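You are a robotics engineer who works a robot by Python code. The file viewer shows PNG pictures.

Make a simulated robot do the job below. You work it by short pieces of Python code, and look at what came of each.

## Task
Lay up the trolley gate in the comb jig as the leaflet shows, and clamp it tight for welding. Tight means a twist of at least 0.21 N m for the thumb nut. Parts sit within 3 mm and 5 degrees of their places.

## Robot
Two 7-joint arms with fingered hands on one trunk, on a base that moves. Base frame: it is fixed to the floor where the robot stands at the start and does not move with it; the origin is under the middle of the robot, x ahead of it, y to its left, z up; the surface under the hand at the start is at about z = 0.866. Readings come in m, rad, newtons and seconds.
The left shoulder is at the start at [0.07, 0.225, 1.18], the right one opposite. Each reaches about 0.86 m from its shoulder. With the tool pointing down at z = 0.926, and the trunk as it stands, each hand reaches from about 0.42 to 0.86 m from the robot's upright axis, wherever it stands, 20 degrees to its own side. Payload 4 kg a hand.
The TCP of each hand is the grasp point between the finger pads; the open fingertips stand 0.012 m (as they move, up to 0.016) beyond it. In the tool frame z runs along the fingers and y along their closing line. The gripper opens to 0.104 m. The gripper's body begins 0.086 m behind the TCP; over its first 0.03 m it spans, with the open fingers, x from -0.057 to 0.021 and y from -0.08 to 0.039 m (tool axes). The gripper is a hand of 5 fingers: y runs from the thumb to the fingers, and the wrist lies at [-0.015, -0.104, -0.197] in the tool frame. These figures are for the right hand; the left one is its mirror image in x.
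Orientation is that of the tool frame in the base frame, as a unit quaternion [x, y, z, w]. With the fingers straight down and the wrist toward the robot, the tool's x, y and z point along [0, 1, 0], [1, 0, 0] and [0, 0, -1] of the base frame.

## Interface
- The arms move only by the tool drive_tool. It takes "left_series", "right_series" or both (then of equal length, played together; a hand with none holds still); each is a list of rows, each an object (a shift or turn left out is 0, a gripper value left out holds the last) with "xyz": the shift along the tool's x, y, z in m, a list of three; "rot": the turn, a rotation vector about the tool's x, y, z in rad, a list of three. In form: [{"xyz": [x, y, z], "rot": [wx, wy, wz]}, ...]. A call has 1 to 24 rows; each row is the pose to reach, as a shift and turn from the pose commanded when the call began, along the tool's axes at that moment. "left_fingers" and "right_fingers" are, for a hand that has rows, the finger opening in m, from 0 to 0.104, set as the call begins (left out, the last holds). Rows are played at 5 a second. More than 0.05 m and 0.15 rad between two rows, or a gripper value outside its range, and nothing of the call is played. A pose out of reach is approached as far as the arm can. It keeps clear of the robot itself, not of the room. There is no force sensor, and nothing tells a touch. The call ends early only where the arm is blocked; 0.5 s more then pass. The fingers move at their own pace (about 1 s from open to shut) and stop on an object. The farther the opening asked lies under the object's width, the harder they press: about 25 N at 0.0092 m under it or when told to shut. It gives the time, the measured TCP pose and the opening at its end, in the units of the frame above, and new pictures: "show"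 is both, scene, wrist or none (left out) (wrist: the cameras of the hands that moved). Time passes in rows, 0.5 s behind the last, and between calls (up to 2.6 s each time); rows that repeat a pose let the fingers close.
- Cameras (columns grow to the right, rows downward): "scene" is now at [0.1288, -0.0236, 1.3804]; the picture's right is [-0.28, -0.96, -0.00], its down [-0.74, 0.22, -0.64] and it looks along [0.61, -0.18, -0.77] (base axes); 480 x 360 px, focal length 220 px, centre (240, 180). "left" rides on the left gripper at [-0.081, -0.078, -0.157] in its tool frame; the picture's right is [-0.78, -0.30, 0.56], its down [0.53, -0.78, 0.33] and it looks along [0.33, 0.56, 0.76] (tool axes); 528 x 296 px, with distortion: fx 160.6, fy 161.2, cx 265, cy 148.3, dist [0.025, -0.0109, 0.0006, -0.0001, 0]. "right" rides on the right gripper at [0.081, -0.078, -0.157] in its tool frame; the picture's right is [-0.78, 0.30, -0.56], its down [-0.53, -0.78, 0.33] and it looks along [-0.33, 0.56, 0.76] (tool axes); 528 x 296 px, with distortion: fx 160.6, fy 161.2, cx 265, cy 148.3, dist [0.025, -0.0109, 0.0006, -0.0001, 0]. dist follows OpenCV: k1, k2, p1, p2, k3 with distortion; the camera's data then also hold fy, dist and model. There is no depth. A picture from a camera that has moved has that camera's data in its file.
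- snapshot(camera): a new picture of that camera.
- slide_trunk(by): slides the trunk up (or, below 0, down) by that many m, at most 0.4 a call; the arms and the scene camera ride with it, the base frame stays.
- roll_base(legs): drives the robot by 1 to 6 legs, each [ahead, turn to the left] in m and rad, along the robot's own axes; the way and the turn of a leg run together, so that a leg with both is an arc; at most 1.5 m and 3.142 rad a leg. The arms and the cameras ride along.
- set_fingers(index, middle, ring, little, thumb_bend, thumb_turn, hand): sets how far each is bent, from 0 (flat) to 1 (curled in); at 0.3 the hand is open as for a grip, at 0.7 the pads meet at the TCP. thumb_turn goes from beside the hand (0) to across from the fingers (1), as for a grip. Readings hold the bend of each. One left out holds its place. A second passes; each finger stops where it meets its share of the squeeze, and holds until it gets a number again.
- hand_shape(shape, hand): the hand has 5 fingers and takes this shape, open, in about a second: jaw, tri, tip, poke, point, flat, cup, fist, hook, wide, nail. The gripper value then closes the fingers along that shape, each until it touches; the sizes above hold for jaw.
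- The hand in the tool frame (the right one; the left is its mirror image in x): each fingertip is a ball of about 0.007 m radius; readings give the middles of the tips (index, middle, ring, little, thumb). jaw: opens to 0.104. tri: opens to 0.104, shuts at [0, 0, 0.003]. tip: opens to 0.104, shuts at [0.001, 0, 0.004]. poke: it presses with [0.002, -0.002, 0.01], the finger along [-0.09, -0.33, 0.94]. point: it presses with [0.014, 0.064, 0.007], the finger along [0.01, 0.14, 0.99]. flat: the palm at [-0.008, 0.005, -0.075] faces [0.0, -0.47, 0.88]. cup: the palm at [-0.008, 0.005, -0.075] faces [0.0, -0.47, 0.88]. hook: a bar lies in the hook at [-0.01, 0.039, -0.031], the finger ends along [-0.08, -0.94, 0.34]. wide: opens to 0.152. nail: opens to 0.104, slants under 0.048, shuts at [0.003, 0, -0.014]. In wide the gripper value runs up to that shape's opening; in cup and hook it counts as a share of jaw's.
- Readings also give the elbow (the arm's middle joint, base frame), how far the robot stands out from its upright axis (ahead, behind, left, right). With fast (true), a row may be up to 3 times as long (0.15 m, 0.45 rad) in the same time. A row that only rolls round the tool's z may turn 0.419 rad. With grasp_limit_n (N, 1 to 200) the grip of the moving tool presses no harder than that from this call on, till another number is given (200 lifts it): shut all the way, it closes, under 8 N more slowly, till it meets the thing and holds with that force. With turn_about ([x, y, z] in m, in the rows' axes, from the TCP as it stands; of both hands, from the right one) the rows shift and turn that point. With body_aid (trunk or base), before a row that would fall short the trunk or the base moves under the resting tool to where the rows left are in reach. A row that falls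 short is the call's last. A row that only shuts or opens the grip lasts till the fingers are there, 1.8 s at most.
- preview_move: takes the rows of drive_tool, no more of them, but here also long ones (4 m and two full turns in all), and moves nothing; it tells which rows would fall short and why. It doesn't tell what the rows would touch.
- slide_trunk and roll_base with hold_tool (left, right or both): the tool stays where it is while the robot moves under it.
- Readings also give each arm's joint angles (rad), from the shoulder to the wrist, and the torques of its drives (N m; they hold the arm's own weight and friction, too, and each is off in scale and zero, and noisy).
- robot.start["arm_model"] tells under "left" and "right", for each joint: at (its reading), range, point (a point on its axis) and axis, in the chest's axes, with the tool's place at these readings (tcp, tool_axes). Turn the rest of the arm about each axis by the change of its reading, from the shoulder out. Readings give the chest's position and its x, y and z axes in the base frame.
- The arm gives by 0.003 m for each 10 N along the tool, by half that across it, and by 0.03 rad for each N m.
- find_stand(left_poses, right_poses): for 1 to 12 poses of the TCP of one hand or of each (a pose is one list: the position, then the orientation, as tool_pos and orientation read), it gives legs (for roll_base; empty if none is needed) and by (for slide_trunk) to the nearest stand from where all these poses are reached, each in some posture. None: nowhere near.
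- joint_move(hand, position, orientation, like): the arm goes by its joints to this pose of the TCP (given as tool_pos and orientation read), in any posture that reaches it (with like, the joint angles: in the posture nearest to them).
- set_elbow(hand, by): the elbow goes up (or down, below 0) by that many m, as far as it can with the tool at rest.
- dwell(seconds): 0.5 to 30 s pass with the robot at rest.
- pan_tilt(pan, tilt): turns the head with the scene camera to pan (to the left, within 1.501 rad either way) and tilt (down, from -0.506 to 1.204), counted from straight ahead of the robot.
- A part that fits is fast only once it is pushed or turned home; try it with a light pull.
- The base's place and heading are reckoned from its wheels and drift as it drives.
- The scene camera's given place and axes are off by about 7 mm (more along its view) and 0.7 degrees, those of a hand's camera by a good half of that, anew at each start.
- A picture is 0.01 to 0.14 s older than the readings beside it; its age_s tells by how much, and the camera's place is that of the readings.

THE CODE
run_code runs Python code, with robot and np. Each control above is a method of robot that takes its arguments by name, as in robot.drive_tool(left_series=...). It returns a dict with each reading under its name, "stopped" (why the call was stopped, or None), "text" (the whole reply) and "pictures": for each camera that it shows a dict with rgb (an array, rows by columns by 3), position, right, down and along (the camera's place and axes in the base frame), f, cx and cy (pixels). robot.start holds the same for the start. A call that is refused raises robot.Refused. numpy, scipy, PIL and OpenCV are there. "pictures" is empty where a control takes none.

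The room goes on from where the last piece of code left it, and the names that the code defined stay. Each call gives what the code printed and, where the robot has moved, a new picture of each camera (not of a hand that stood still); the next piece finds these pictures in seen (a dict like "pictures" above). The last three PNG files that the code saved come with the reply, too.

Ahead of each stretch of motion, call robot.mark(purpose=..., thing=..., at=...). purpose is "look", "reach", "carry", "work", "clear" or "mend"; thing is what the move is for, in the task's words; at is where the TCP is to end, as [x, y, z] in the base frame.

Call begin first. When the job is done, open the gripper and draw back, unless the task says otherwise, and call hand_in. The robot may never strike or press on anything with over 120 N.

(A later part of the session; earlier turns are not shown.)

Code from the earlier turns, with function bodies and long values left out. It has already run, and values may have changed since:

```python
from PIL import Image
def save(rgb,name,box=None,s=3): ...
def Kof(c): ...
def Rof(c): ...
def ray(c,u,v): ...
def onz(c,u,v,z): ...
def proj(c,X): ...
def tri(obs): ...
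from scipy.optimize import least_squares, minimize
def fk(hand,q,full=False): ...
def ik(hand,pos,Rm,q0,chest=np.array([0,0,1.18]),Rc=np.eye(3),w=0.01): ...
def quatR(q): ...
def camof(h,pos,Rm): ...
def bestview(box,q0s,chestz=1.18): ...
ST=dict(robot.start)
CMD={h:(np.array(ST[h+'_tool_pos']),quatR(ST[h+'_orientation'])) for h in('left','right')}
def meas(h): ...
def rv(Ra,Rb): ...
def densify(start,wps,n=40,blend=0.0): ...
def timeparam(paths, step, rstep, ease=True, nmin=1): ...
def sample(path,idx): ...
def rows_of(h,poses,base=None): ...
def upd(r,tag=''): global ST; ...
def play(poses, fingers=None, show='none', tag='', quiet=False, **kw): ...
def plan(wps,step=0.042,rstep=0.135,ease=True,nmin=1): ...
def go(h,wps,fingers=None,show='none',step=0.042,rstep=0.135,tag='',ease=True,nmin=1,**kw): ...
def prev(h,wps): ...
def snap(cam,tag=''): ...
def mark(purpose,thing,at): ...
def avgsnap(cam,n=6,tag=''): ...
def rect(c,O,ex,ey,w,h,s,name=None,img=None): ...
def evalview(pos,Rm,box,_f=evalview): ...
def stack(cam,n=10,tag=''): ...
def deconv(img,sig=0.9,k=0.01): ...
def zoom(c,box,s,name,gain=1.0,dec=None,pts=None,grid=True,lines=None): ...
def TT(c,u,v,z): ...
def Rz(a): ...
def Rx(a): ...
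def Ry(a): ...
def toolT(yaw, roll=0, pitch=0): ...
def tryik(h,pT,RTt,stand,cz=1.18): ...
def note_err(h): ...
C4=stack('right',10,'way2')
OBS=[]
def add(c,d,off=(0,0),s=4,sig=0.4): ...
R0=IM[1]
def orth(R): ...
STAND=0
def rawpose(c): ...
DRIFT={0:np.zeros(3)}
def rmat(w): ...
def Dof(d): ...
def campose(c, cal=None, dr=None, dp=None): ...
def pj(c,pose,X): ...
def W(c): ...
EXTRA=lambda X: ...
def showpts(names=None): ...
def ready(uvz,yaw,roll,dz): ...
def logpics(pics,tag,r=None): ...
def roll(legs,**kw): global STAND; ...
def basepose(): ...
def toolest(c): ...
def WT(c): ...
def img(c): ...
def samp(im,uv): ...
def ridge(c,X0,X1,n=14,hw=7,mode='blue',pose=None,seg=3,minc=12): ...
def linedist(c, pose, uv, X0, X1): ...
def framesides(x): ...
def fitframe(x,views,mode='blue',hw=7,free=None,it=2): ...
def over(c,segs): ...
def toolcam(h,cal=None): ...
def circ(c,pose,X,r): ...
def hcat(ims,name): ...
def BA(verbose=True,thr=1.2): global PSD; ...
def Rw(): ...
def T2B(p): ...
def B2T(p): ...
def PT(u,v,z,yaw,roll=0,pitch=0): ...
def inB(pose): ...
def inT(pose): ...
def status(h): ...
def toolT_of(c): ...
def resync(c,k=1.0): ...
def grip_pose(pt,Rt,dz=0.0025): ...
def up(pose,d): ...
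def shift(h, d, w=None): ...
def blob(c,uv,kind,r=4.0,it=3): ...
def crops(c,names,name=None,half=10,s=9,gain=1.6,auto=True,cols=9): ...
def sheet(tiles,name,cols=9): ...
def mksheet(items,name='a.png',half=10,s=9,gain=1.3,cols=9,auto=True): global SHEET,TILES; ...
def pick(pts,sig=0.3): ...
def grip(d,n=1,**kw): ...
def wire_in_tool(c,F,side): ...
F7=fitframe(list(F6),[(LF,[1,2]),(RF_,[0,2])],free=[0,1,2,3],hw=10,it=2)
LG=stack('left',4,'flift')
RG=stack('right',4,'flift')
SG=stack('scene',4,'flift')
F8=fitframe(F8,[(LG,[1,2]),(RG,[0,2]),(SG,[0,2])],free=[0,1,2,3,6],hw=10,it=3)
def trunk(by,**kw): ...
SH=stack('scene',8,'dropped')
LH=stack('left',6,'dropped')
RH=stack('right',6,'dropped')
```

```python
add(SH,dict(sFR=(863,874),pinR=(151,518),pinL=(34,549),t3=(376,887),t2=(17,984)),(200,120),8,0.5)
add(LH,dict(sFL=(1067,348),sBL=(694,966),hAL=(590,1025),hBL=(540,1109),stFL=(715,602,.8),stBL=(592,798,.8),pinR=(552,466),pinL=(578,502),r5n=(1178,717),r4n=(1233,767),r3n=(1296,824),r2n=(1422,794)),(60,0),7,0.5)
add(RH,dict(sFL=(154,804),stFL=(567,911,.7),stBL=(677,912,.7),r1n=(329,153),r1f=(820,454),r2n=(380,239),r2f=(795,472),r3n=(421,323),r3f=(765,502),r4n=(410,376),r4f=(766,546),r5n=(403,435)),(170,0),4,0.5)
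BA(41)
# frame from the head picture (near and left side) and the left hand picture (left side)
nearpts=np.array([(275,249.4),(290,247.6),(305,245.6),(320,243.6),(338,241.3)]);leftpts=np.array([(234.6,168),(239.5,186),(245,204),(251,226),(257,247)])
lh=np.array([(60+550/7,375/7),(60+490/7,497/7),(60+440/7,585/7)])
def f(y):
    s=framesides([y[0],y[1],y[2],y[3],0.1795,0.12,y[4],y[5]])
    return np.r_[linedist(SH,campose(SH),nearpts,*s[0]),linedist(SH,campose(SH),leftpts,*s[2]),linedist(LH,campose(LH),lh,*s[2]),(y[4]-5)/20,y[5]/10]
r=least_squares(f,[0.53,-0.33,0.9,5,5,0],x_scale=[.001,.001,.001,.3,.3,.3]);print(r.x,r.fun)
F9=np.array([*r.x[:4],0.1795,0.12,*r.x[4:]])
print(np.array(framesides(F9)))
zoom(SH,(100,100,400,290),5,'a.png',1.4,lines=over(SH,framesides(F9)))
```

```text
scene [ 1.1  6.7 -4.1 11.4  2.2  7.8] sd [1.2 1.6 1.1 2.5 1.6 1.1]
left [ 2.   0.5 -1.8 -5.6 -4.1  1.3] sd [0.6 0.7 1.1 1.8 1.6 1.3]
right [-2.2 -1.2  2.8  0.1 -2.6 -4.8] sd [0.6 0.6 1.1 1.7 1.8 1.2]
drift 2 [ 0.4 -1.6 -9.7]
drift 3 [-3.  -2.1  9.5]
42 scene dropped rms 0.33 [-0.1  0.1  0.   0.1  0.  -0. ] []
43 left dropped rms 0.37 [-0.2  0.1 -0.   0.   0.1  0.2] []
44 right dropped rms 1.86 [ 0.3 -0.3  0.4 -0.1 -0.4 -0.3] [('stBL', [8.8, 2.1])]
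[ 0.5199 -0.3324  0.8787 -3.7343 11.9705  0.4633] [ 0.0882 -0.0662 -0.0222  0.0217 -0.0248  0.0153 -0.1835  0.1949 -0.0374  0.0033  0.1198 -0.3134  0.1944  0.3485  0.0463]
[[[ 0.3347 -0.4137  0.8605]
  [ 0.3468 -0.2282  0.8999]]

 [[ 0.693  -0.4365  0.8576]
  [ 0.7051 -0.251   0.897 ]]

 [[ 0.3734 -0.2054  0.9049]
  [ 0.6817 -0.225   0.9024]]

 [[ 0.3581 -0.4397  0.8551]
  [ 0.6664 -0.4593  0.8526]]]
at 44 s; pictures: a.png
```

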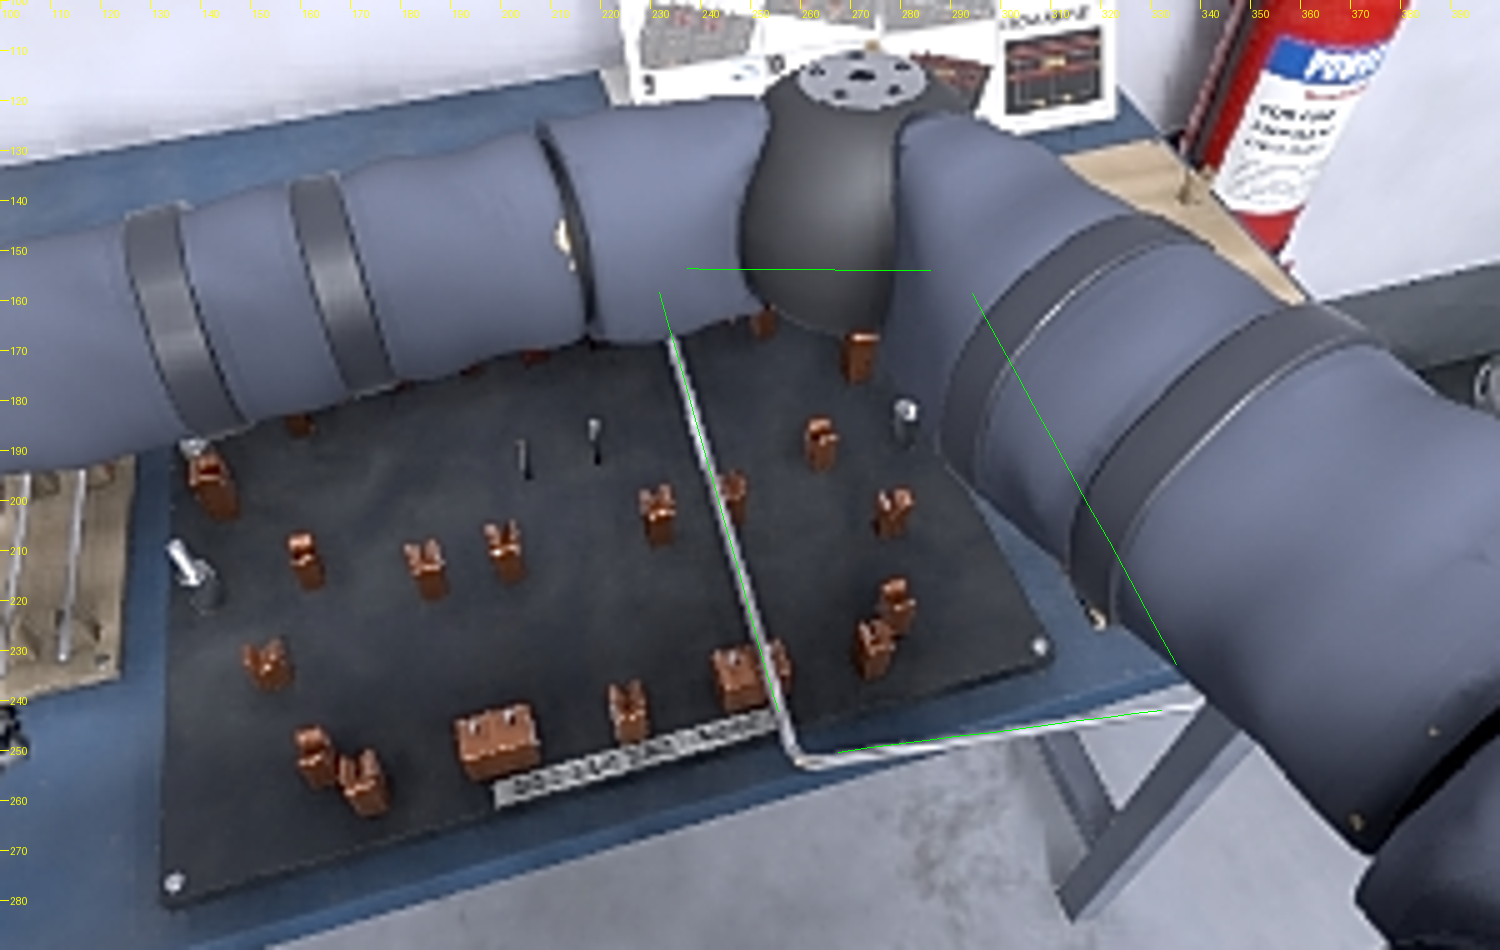

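```python
OBS[:]=[o for o in OBS if not(o[0]==RH['id'] and o[1]=='stBL')]
BA(41)
def frameR(F): return Rz(F[3])@Rx(F[6])@Ry(F[7])
def framegrips(F,d=0.029,dz=-0.006,rl=14,rr=12):
    R=frameR(F);c=np.array(F[:3])
    return grip_pose(c+R@[F[4],d,0],R@toolT(180,rl),dz),grip_pose(c+R@[-F[4],-d,0],R@toolT(0,rr),dz)
GL,GR=framegrips(F9)
for hd in(-45,-52):
    print(tryik('left',*GL,(0.034,-0.087,hd),1.225));print(tryik('left',*up(GL,0.08),(0.034,-0.087,hd),1.225));print(tryik('right',*GR,(0.034,-0.087,hd),1.225))
print(GL[0],GR[0])
```

```text
scene [ 1.3  6.5 -4.  11.2  1.9  7.6] sd [1.2 1.6 1.1 2.5 1.6 1.1]
left [ 2.1  0.4 -1.8 -5.8 -4.5  1.4] sd [0.6 0.7 1.1 1.8 1.6 1.3]
right [-2.1 -1.1  3.   0.7 -3.  -4.6] sd [0.6 0.6 1.1 1.7 1.8 1.2]
drift 2 [ 0.4 -1.6 -9.5]
drift 3 [-3.  -2.1  9.5]
42 scene dropped rms 0.33 [-0.1  0.1  0.   0.   0.  -0. ] []
43 left dropped rms 0.3 [-0.3  0.   0.  -0.   0.1  0.2] []
44 right dropped rms 0.25 [ 0.4 -0.2  0.2  0.  -0.3 -0.2] []
e=10mm er=0.06 marg=0.09 q=[ 1.32  0.16 -0.78  0.13  0.89 -1.8  -2.45] elbow=[ 0.5  -0.18  1.16]
e=5mm er=0.03 marg=0.09 q=[ 1.47  0.18 -1.33  0.13  1.44 -1.92 -2.42] elbow=[ 0.5  -0.18  1.2 ]
e=0mm er=0.00 marg=0.53 q=[ 0.62  0.33 -0.98  1.94  0.74 -1.48  0.48] elbow=[-0.   -0.5   0.97]
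e=0mm er=0.00 marg=0.17 q=[ 1.29  0.39 -1.2   0.29  1.38 -1.84 -2.37] elbow=[ 0.53 -0.17  1.15]
e=0mm er=0.00 marg=0.04 q=[ 1.39  0.52 -1.25  0.55  1.49 -1.97 -2.21] elbow=[ 0.55 -0.14  1.18]
e=0mm er=0.00 marg=0.53 q=[ 0.67  0.21 -1.04  1.83  0.75 -1.47  0.42] elbow=[-0.01 -0.48  0.98]
[ 0.7024 -0.3143  0.8776] [ 0.3377 -0.348   0.8684]
at 44 s; pictures: none, as the robot has not moved
```

```python
GL,GR=framegrips(F9,rl=16)
mark('mend','frame',T2B(up(GR,0.065)[0]))
r=roll([[0,float(np.radians(-59))]])
DRIFT[STAND][2]=-0.006
w={'left':[inB(up(GL,0.065))],'right':[inB(up(GR,0.065))]}
ps=plan(w)
r=robot.preview_move(left_series=rows_of('left',ps['left']),right_series=rows_of('right',ps['right']));print(r['text'][:600])
if 'every row' in r['text']:
    r=play(ps,{'left':0.018,'right':0.018},tag='re1')
    LI=stack('left',6,'re1');RI=stack('right',6,'re1');SI=stack('scene',6,'re1')
    zoom(RI,(0,0,400,296),4,'a.png',1.6,(0.9,0.02));zoom(LI,(128,0,528,296),4,'b.png',1.4,(0.6,0.05))
```

```text
None [0.0186, -0.0864, -1.193] [ 0.035  -0.0821  0.    ] -56.35386495910721 [0.0197, -0.0864, 1.2254] [45]
L t=46.7 T=[ 0.7631 -0.1367  0.9657] err_mm=[ 0.3 -1.4  2.2] rot=[ 0.001 -0.005  0.   ] gap=0.0011 q=[1.068, 1.192, -0.922, 1.0, 1.693, -1.854, -2.103] tq=[11.78, 7.96, 4.59, 1.87, 0.88, -0.22, -0.09]
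R t=46.7 T=[ 0.4335 -0.287   0.9669] err_mm=[-0.1 -0.5  3.4] rot=[0.    0.002 0.003] gap=0.0 q=[1.433, -0.138, -1.573, 1.503, 1.255, -1.178, 0.438] tq=[14.93, -1.28, 8.12, 2.1, -0.13, 0.34, 0.05]
every row is in reach
left fingertips at the last pose, as now bent (base frame): [[0.628, -0.441, 0.943], [0.623, -0.457, 0.94], [0.604, -0.483, 1.003], [0.601, -0.495, 1.005], [0.633, -0.451, 0.945]]
right fingertips at the last pose, as now bent (base frame): [[0.268, -0.401, 0.934], [0.264, -0.418, 0.93], [0.263, -0.45, 0.995], [0.26, -0.461, 0.998], [0.259, -0.408, 0.935]]
L t=48.4 T=[ 0.7044 -0.3128  0.9433] err_mm=[1.9 1.5 0.6] rot=[ 0.004 -0.003  0.001] gap=0.017 q=[1.265, 0.681, -1.086, 0.756, 1.389, -1.972, -2.126] tq=[18.44, 3.83, 3.22, 2.53, 0.68, -0.52, -0.11]
R t=48.4 T=[ 0.3381 -0.347   0.9366] err_mm=[0.4 1.  3.2] rot=[ 0.003 -0.007  0.004] gap=0.0165 q=[1.312, 0.25, -1.559, 1.836, 1.197, -1.121, 0.733] tq=[15.17, -1.03, 8.43, 3.49, -0.02, 0.32, 0.1]
at 48 s; pictures: scene, right, left, a.png, b.png
```

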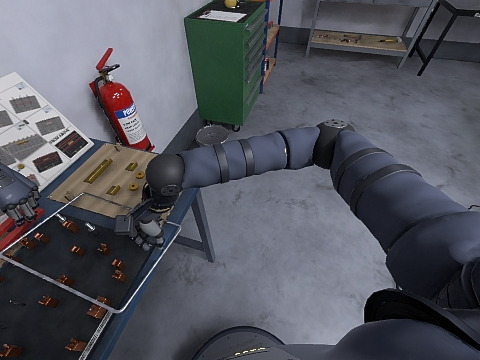

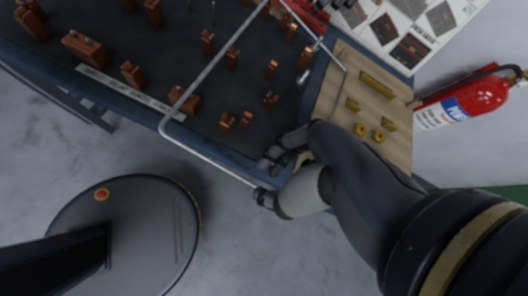

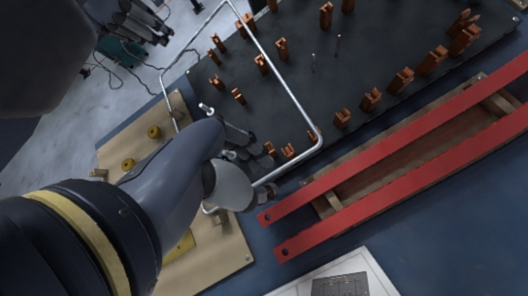

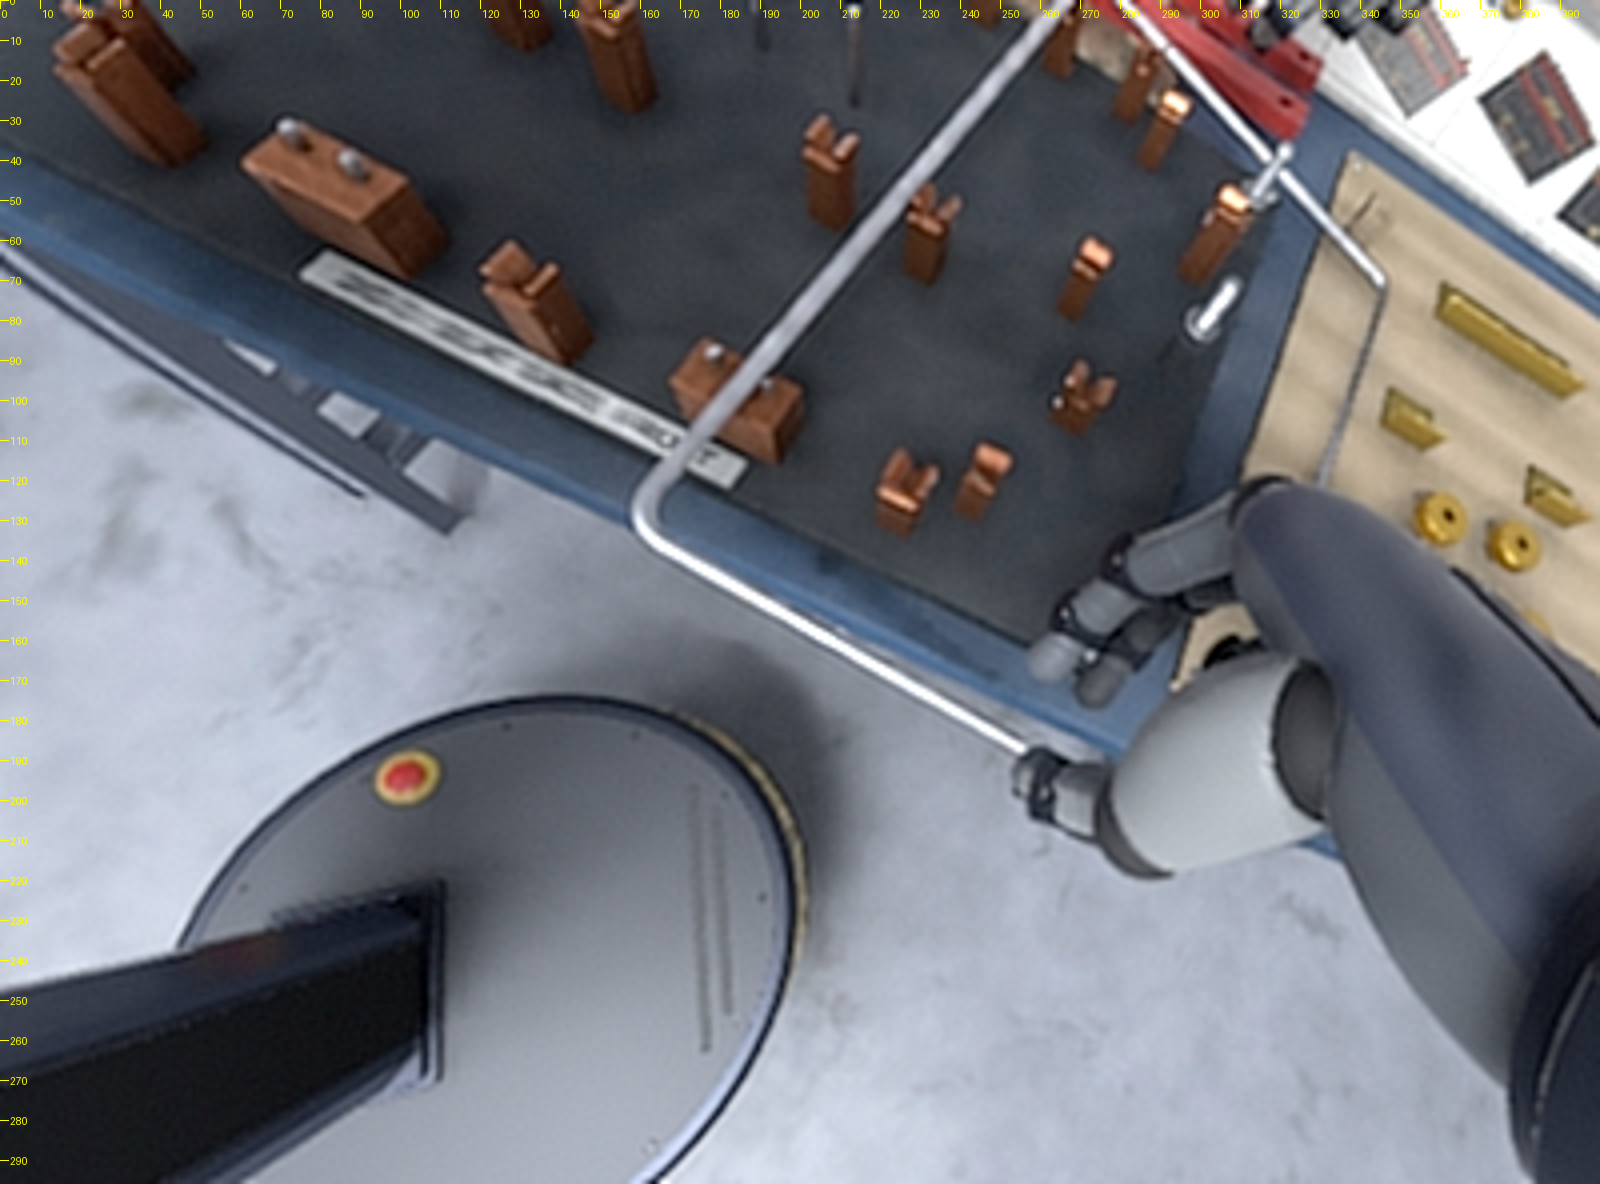

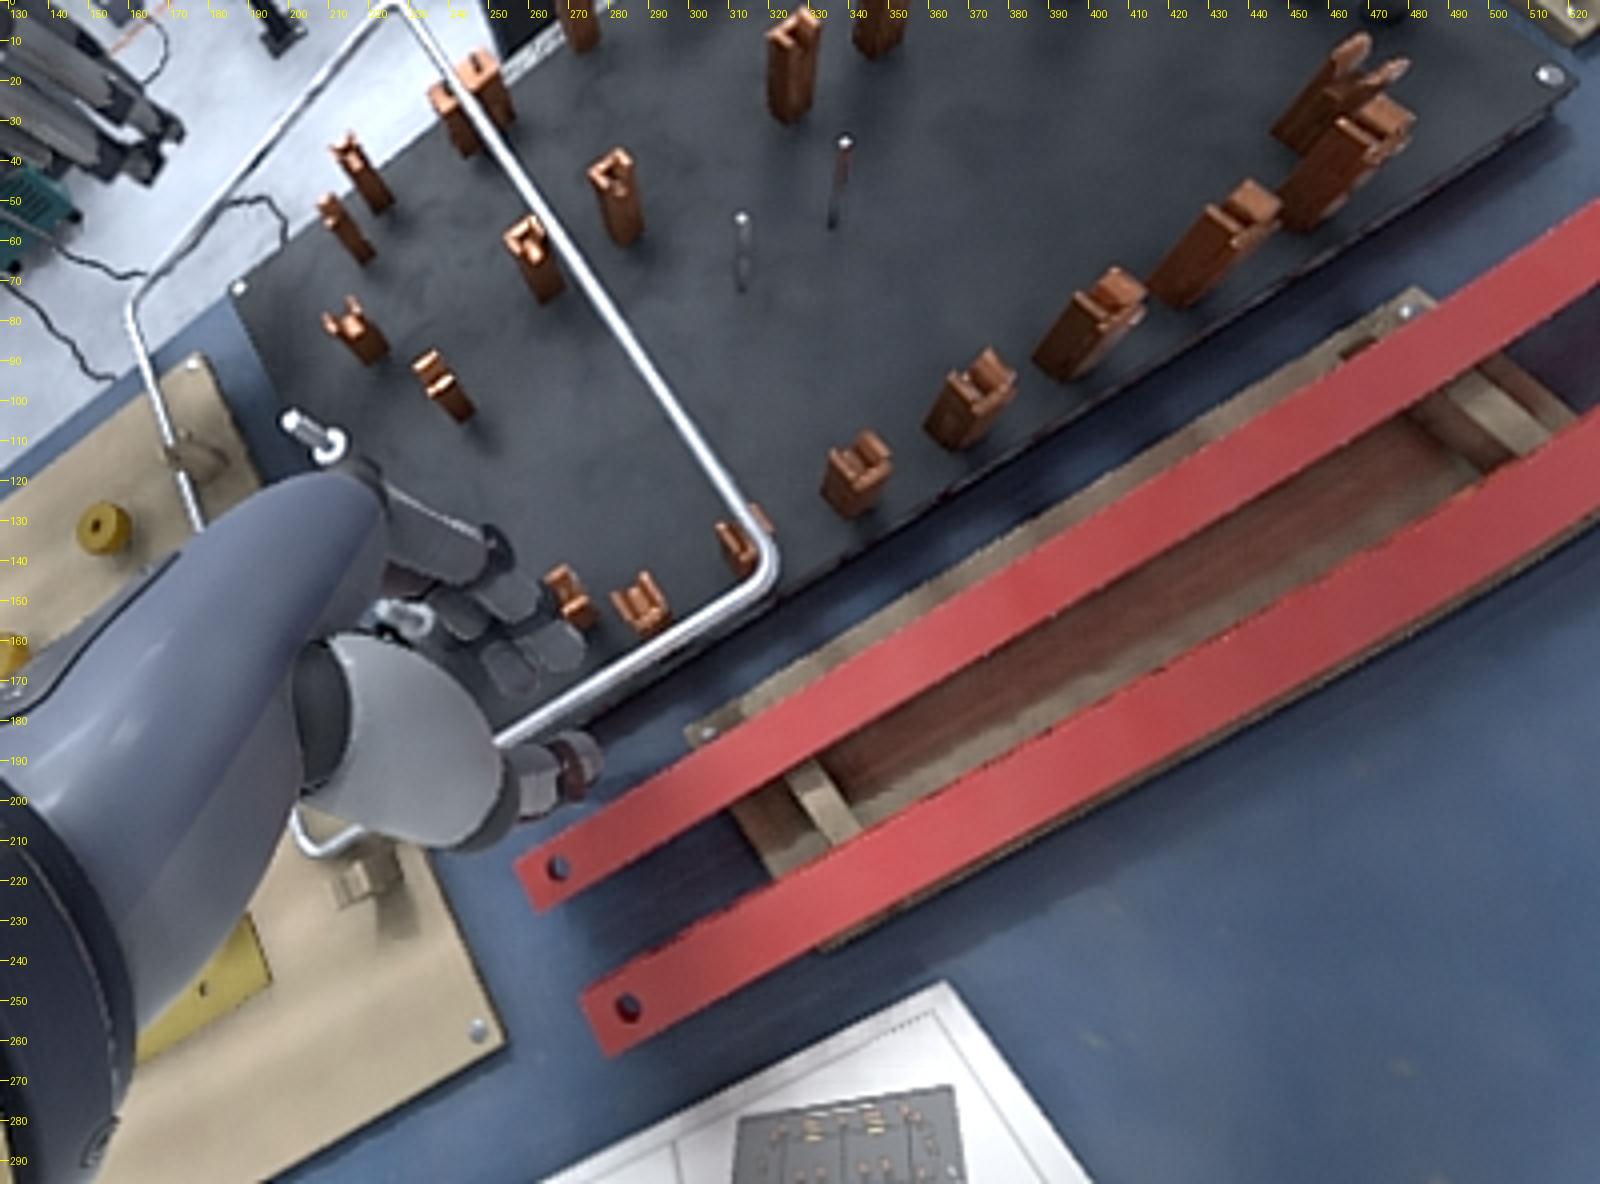

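```python
add(LI,dict(sBL=(1549,74),sFR=(239,288),pinL=(845,142),pinR=(742,217),hAR=(558,868),hBR=(628,1008),trBL=(478,1030),trFL=(193,364),brFL=(1407,312),brFR=(709,733),n4=(96,526),stFR=(291,419,.7),pl1=(204,990)),(128,0))
add(RI,dict(t1=(288,127),t2=(350,160),t3=(713,351),t4=(767,384),hAR=(1291,103),n1=(1448,515),n2=(1522,543),stFR=(1233,285,.7),stBR=(1285,149,.7),trBL=(1357,167)))
BA(45)
def ptsz(l,off=(0,0),s=4): return np.array(l,float)/s+off
D=[(LI,2,ptsz([(520,175),(600,298),(690,430),(740,502)],(128,0))),(LI,1,ptsz([(510,742),(600,684),(720,608)],(128,0))),(LI,0,ptsz([(170,258),(260,158),(350,52)],(128,0))),(LI,3,ptsz([(140,360),(162,420),(192,508)],(128,0))),
   (RI,2,ptsz([(690,436),(800,312),(900,195),(1020,50)])),(RI,0,ptsz([(700,566),(850,650),(1000,735)])),(RI,1,ptsz([(1180,62),(1240,128),(1350,247)])),(RI,3,ptsz([(1372,325),(1345,410),(1325,470)]))]
def f(y):
    s=framesides([y[0],y[1],y[2],y[3],0.1795,0.12,y[4],y[5]])
    return np.concatenate([linedist(c,campose(c),uv,*s[i]) for c,i,uv in D])
r=least_squares(f,[0.52,-0.33,0.89,-3,6,0],x_scale=[.001,.001,.001,.3,.3,.3]);print(r.x,r.fun.round(1))
F9=np.array([*r.x[:4],0.1795,0.12,*r.x[4:]])
print(np.array(framesides(F9)))
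zoom(SI,(0,170,200,360),6,'a.png',1.4,lines=over(SI,framesides(F9)))
ims=[]
for c in (C4,RI,R0):
    ims.append(rect(W(c),np.array([0.375,-0.06,0.866]),np.array([0,-1.,0]),np.array([1.,0,0]),0.15,0.028,9000,img=deconv(img(c),0.9,0.01)*2))
Image.fromarray(np.vstack(ims)).save('b.png')
```

```text
scene [ 1.2  6.9 -4.2 12.   1.9  7.7] sd [1.2 1.6 1.1 2.3 1.5 1. ]
left [ 2.1  0.6 -2.  -5.  -4.3  1.5] sd [0.5 0.6 1.  1.6 1.2 1.2]
right [-2.3 -1.   2.6  1.2 -2.2 -5. ] sd [0.5 0.5 1.  1.5 1.5 1.1]
drift 2 [  1.2  -1.1 -10.7]
drift 3 [-2.9 -2.   9.3]
drift 4 [-2.1 -0.6 -3.6]
46 left re1 rms 0.17 [ 0.2  0.1 -0.1  0.2 -0.2 -0.3] []
47 right re1 rms 0.4 [-0.2 -0.1 -0.  -0.2 -0.1  0.2] []
[ 0.5168 -0.331   0.8829 -3.2497 10.0441 -0.0049] [-0.1  0.4  0.3  0.   1.1  0.4 -0.3  0.1  0.5  0.   0.8  0.4  0.2 -0.8 -0.   0.2 -0.1 -0.6 -0.4 -0.3  0.5  0.1 -0.2 -0.6 -0.2 -0.1]
[[[ 0.3323 -0.4143  0.8663]
  [ 0.3429 -0.2275  0.8994]]

 [[ 0.6907 -0.4346  0.8663]
  [ 0.7013 -0.2478  0.8994]]

 [[ 0.3692 -0.2043  0.9038]
  [ 0.6777 -0.2218  0.9038]]

 [[ 0.3558 -0.4403  0.8619]
  [ 0.6643 -0.4578  0.8619]]]
at 48 s; pictures: a.png, b.png
```

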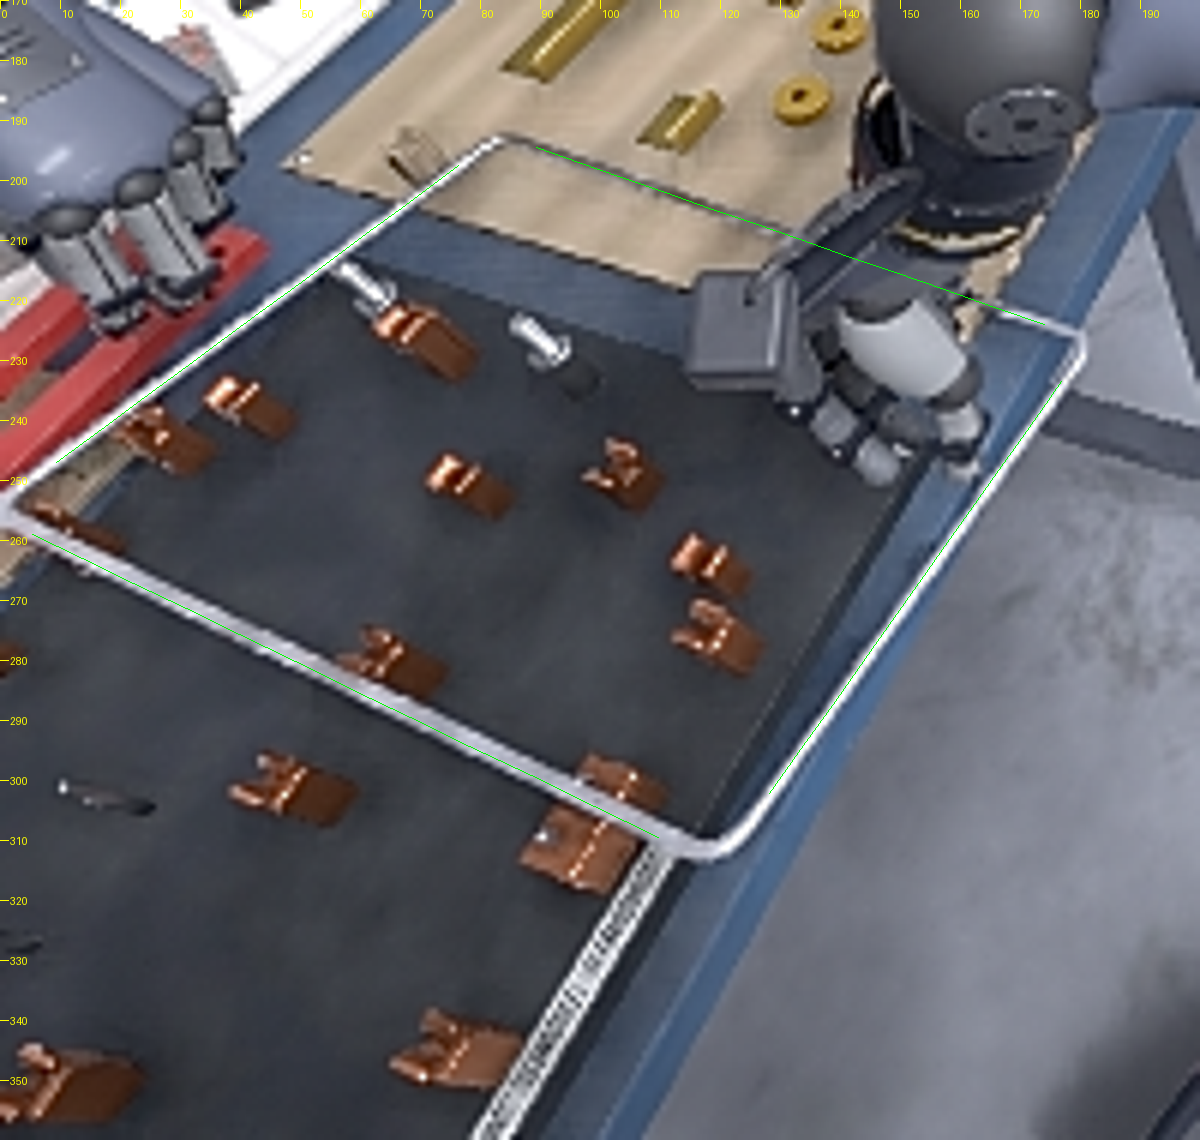

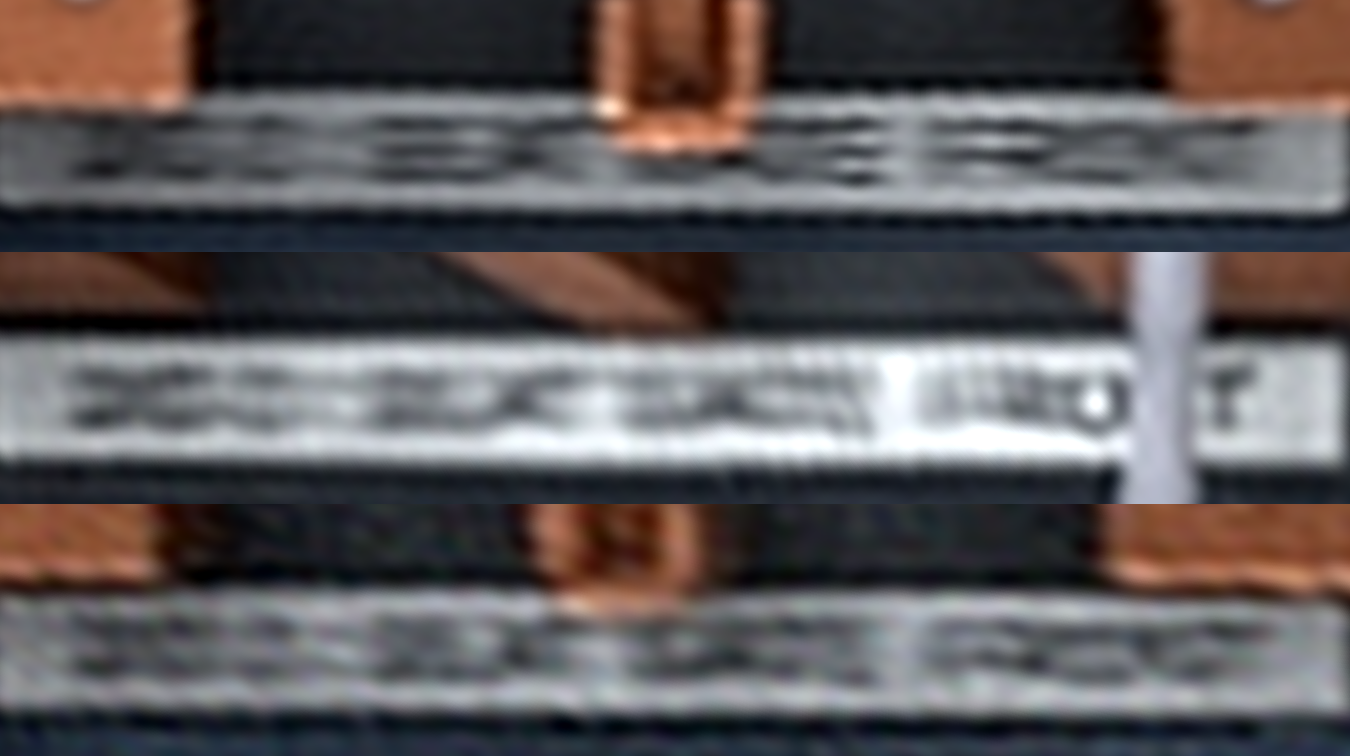

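```python
resync(LI,0.8);resync(RI,0.8)
GL,GR=framegrips(F9,dz=-0.004,rl=14,rr=12)
mark('mend','frame',T2B(GR[0]))
w={'left':[inB(up(GL,0.03)),inB(GL)],'right':[inB(up(GR,0.03)),inB(GR)]}
ps=plan(w,step=0.018)
r=robot.preview_move(left_series=rows_of('left',ps['left']),right_series=rows_of('right',ps['right']));print(r['text'][:100])
if 'every row' in r['text']:
    r=play(ps,tag='re2')
    LJ=stack('left',4,'re2');RJ=stack('right',4,'re2')
    print(wire_in_tool(LJ,F9,1),wire_in_tool(RJ,F9,0))
    hcat([zoom(c,box,7,None,2,lines=over(c,framesides(F9)[:2])) for c,box in((RJ,(190,120,310,230)),(LJ,(220,120,340,230)))],'a.png')
```

```text
left resync [ 1.7  1.4 -0.1] [ 3.1 -2.8  0.7]
right resync [-0.3  0.5  3.1] [ 1.6 -5.5  2.5]
every row is in reach
left fingertips at the last pose, as now bent (base frame): [[0.61, -0.437, 0.
L t=49.9 T=[ 0.6974 -0.3171  0.8878] err_mm=[-1.2 -5.   3.7] rot=[-0.004 -0.003 -0.001] gap=0.017 q=[1.178, 0.644, -1.063, 0.688, 1.393, -1.866, -2.178] tq=[16.4, 5.44, 2.32, 1.63, 0.37, -1.25, -0.03]
R t=49.9 T=[ 0.3354 -0.3505  0.8734] err_mm=[ 0.3 -1.9 -0.5] rot=[ 0.002  0.002 -0.002] gap=0.0165 q=[1.213, 0.248, -1.637, 1.785, 1.056, -1.051, 0.721] tq=[14.81, -0.52, 8.03, 4.19, -0.17, 0.36, 0.16]
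(array([ 0. ,  0.3, -0.2]), array([-1.   , -0.001, -0.006])) (array([ 0. , -0.1, -4. ]), array([ 1.   , -0.003,  0.003]))
at 50 s; pictures: scene, right, left, a.png
```

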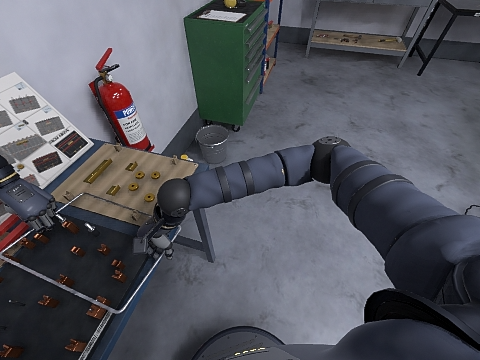

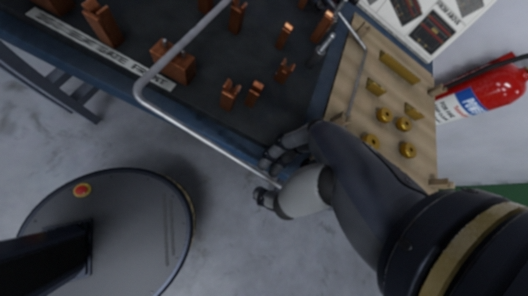

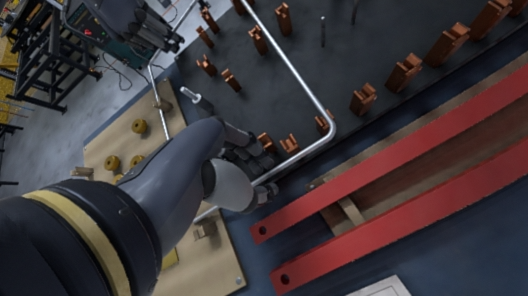

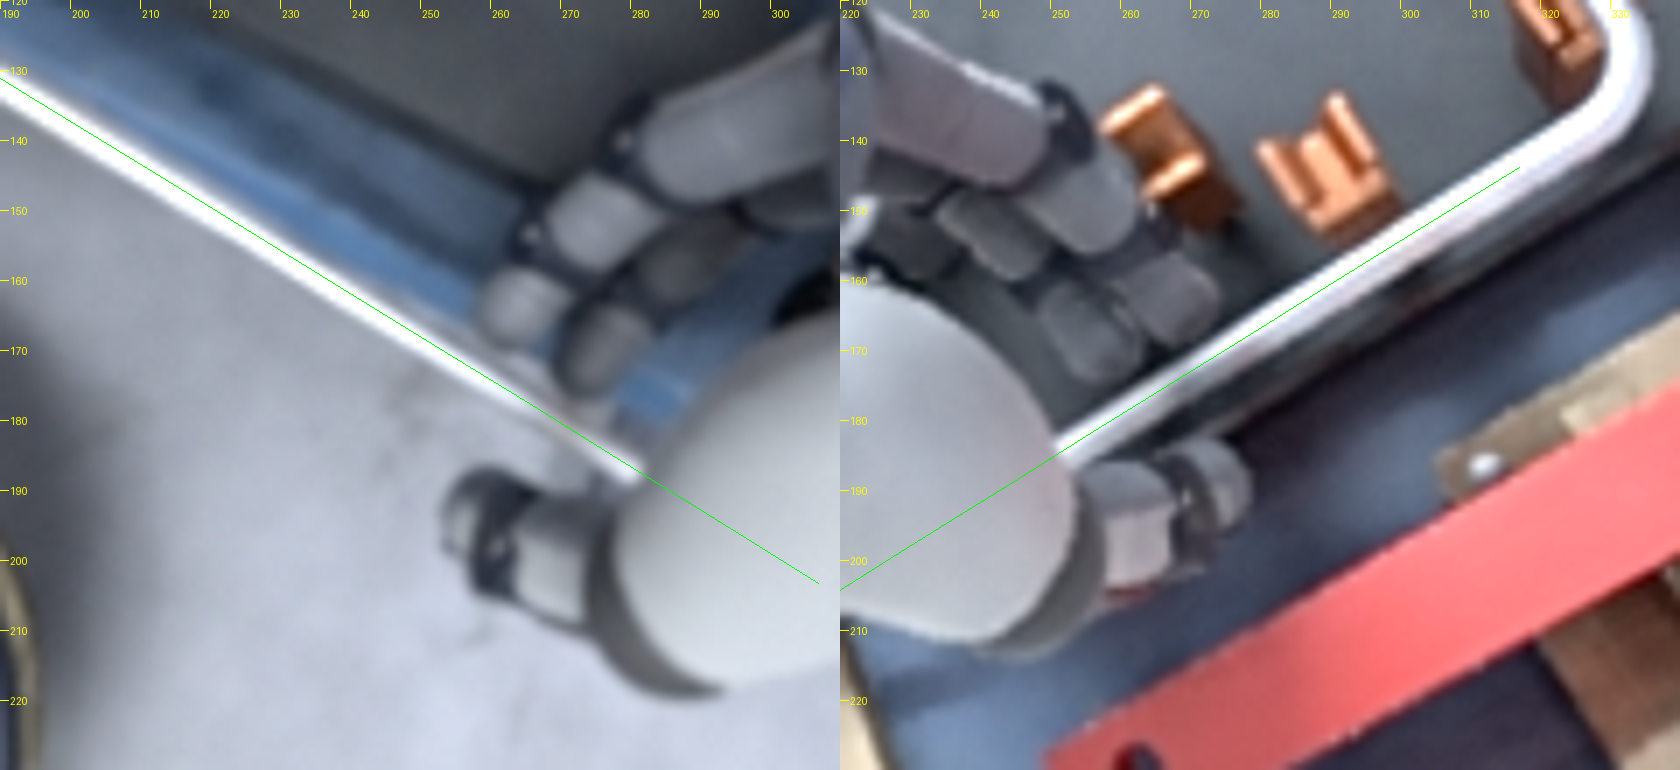

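```python
r=grip({'left':0,'right':0},grasp_limit_n=12)
LJ=stack('left',4,'re3');RJ=stack('right',4,'re3')
hcat([zoom(RJ,(225,130,315,220),9,None,2.5,(0.9,0.02)),zoom(LJ,(215,125,305,215),9,None,2.5)],'a.png')
print(wire_in_tool(LJ,F9,1),wire_in_tool(RJ,F9,0))
```

```text
L t=51.6 T=[ 0.6981 -0.3138  0.8851] err_mm=[-0.5 -1.7  1. ] rot=[-0.    -0.004 -0.   ] gap=0.0029 q=[1.176, 0.648, -1.063, 0.689, 1.389, -1.866, -2.18] tq=[18.32, 2.73, 3.38, 3.49, 1.33, -0.69, -0.05]
   tips [[-8.1, 4.1, 2.6], [8.9, 4.5, 2.2], [-0.4, -8.2, 2.4]] [0.71, 0.71, 0.99, 1.0, 0.68, 1.0]
R t=51.6 T=[ 0.3346 -0.3498  0.8716] err_mm=[-0.5 -1.1 -2.3] rot=[ 0.002  0.002 -0.002] gap=0.0 q=[1.213, 0.25, -1.639, 1.787, 1.054, -1.052, 0.723] tq=[14.71, -1.18, 9.47, 3.85, -0.46, 0.96, 0.15]
   tips [[8.4, 3.7, 3.9], [-7.9, 3.2, 3.0], [0.1, -4.8, 2.4]] [0.71, 0.71, 0.99, 1.0, 0.71, 1.0]
(array([ 0. , -0.4, -2.8]), array([-1.   , -0.   , -0.001])) (array([ 0. ,  0.1, -5.4]), array([ 1.   , -0.003,  0.001]))
at 52 s; pictures: scene, right, left, a.png
```

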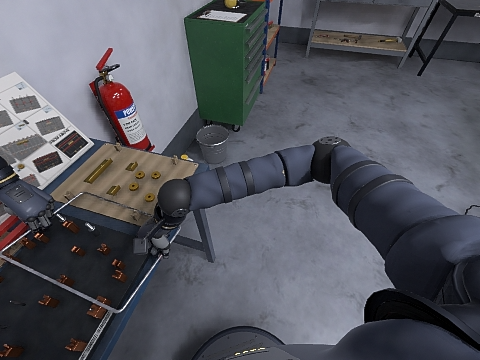

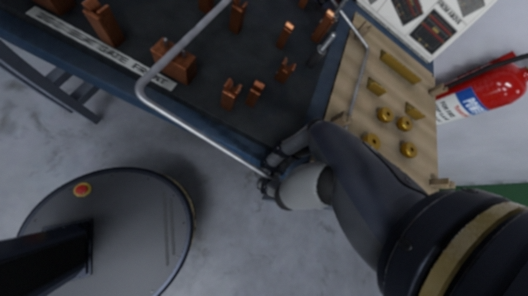

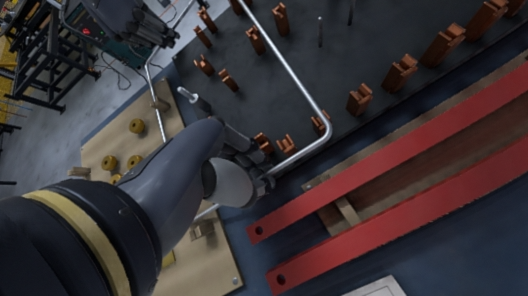

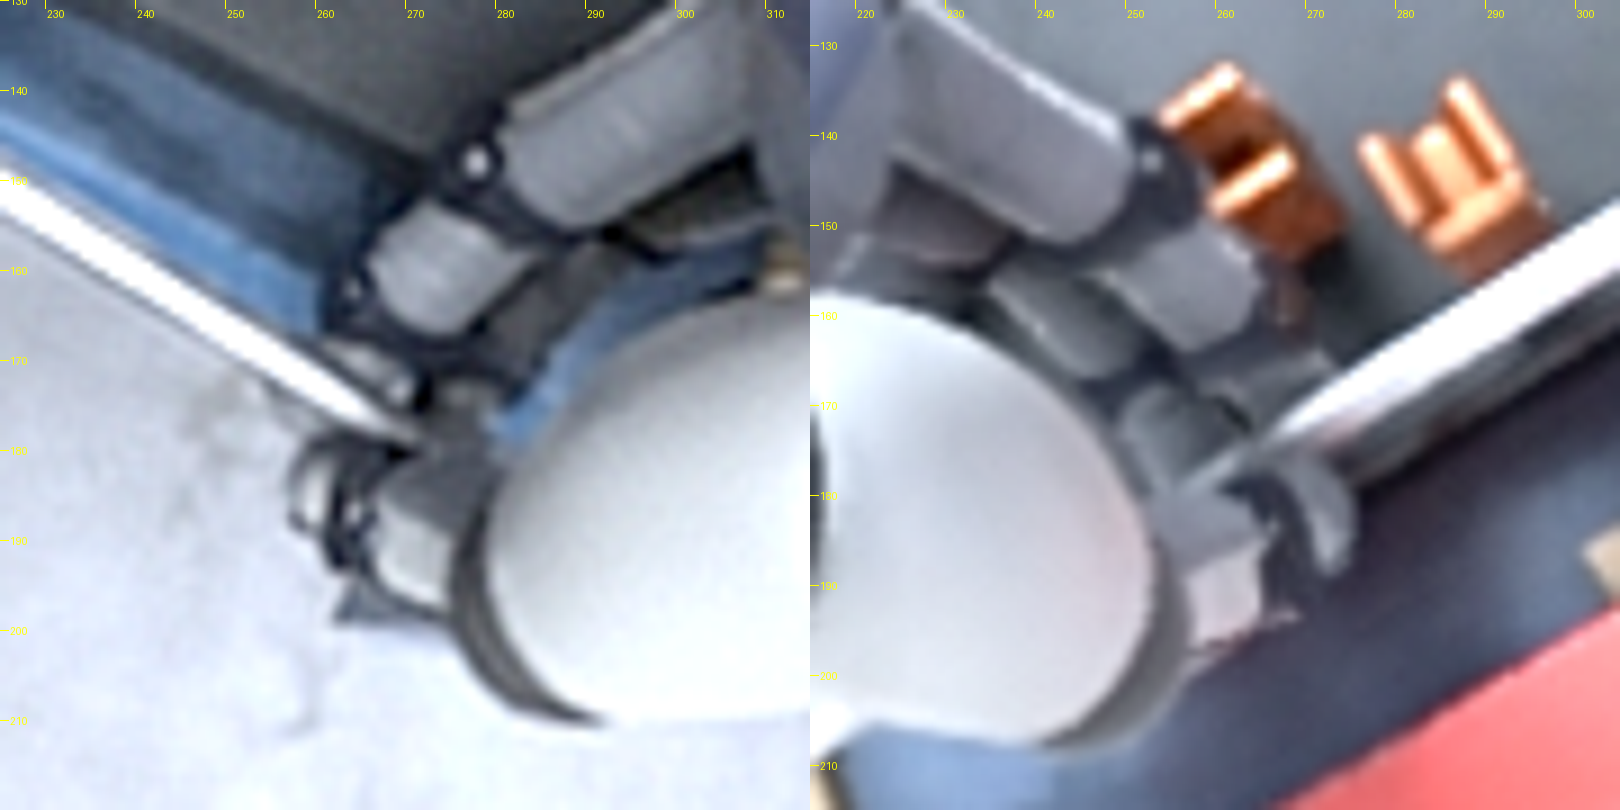

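```python
def rigid_paths(objs,rel,step=0.03,rstep=0.08,nmin=1):
    # objs: list of object poses (table frame), first is the present; rel: hand->(p,R) in the object frame
    P_,R_=densify(objs[0],objs[1:])
    paths={}
    for h,(p,R) in rel.items():
        pp=np.array([T2B(a+b@p) for a,b in zip(P_,R_)]);RR=np.array([Rw()@b@R for b in R_]);paths[h]=(pp,RR)
    idx=timeparam(list(paths.values()),step,rstep,True,nmin)
    return {h:sample(paths[h],idx) for h in paths}
def relto(obj,hs):
    return {h:(obj[1].T@(inT(CMD[h])[0]-obj[0]),obj[1].T@inT(CMD[h])[1]) for h in hs}
O0=(F9[:3].copy(),frameR(F9));rel=relto(O0,CMD)
O1=(O0[0]+[0,0,0.012],Rz(F9[3])@Rx(8));O2=(O0[0]+[0,0,0.045],Rz(F9[3]))
ps=rigid_paths([O0,O1,O2],rel,step=0.011,rstep=0.05)
r=robot.preview_move(left_series=rows_of('left',ps['left']),right_series=rows_of('right',ps['right']));print(r['text'][:100])
if 'every row' in r['text']:
    mark('carry','frame',ps['right'][-1][0])
    r=play(ps,tag='re4')
    print(ST['left_fingertips'],ST['right_fingertips'])
    LK=stack('left',4,'re4');RK=stack('right',4,'re4');SK=stack('scene',4,'re4')
    F10=np.r_[O2[0],F9[3],0.1795,0.12,0,0]
    F10=fitframe(F10,[(LK,[1,2]),(RK,[0,2]),(SK,[0,2,1])],mode='bright',free=[0,1,2,3,6],hw=9,it=3);print(F10)
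    print(wire_in_tool(LK,F10,1),wire_in_tool(RK,F10,0))
    hcat([zoom(RK,(100,0,380,220),3,None,2,lines=over(RK,framesides(F10))),zoom(LK,(150,0,430,220),3,None,1.5,lines=over(LK,framesides(F10)))],'a.png')
```

```text
every row is in reach
left fingertips at the last pose, as now bent (base frame): [[0.62, -0.442, 0.
L t=53.3 T=[ 0.7008 -0.3146  0.9247] err_mm=[ 2.2 -2.3  0.7] rot=[-0.001 -0.     0.005] gap=0.0 q=[1.154, 0.806, -0.995, 0.932, 1.524, -1.827, -2.128] tq=[17.23, 3.03, 4.41, 3.55, 1.78, -0.76, -0.02]
R t=53.3 T=[ 0.3352 -0.3512  0.923 ] err_mm=[ 0.2 -1.4 -1. ] rot=[ 0.004  0.01  -0.002] gap=0.0 q=[1.349, 0.183, -1.634, 1.874, 1.023, -1.239, 0.838] tq=[15.95, -1.12, 10.27, 2.87, -0.87, 1.07, 0.19]
[[-0.0076, 0.0033, 0.003], [0.0092, 0.0029, 0.0025], [0.0249, -0.004, -0.0653], [0.0365, -0.0062, -0.0706], [0.0001, -0.0072, 0.0024]] [[0.0084, 0.0037, 0.0039], [-0.0093, 0.0035, 0.0027], [-0.0245, -0.0043, -0.065], [-0.0369, -0.0056, -0.0716], [0.0001, -0.0048, 0.0024]]
53 left 1 10 med 1.04 w 6.0
53 left 2 9 med 0.13 w 4.8
54 right 0 9 med -0.01 w 4.6
54 right 2 5 med -0.1 w 9.4
55 scene 0 14 med -0.28 w 2.2
55 scene 2 12 med -0.16 w 4.1
55 scene 1 11 med 0.17 w 2.0
[ 0.5168 -0.3339  0.9311 -3.342   0.1795  0.12    1.0712  0.    ]
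(array([ 0. ,  0.5, -6.7]), array([-1.   , -0.012, -0.019])) (array([ 0. , -0.8, -7.6]), array([ 1.   , -0.004, -0.015]))
at 53 s; pictures: scene, right, left, a.png
```

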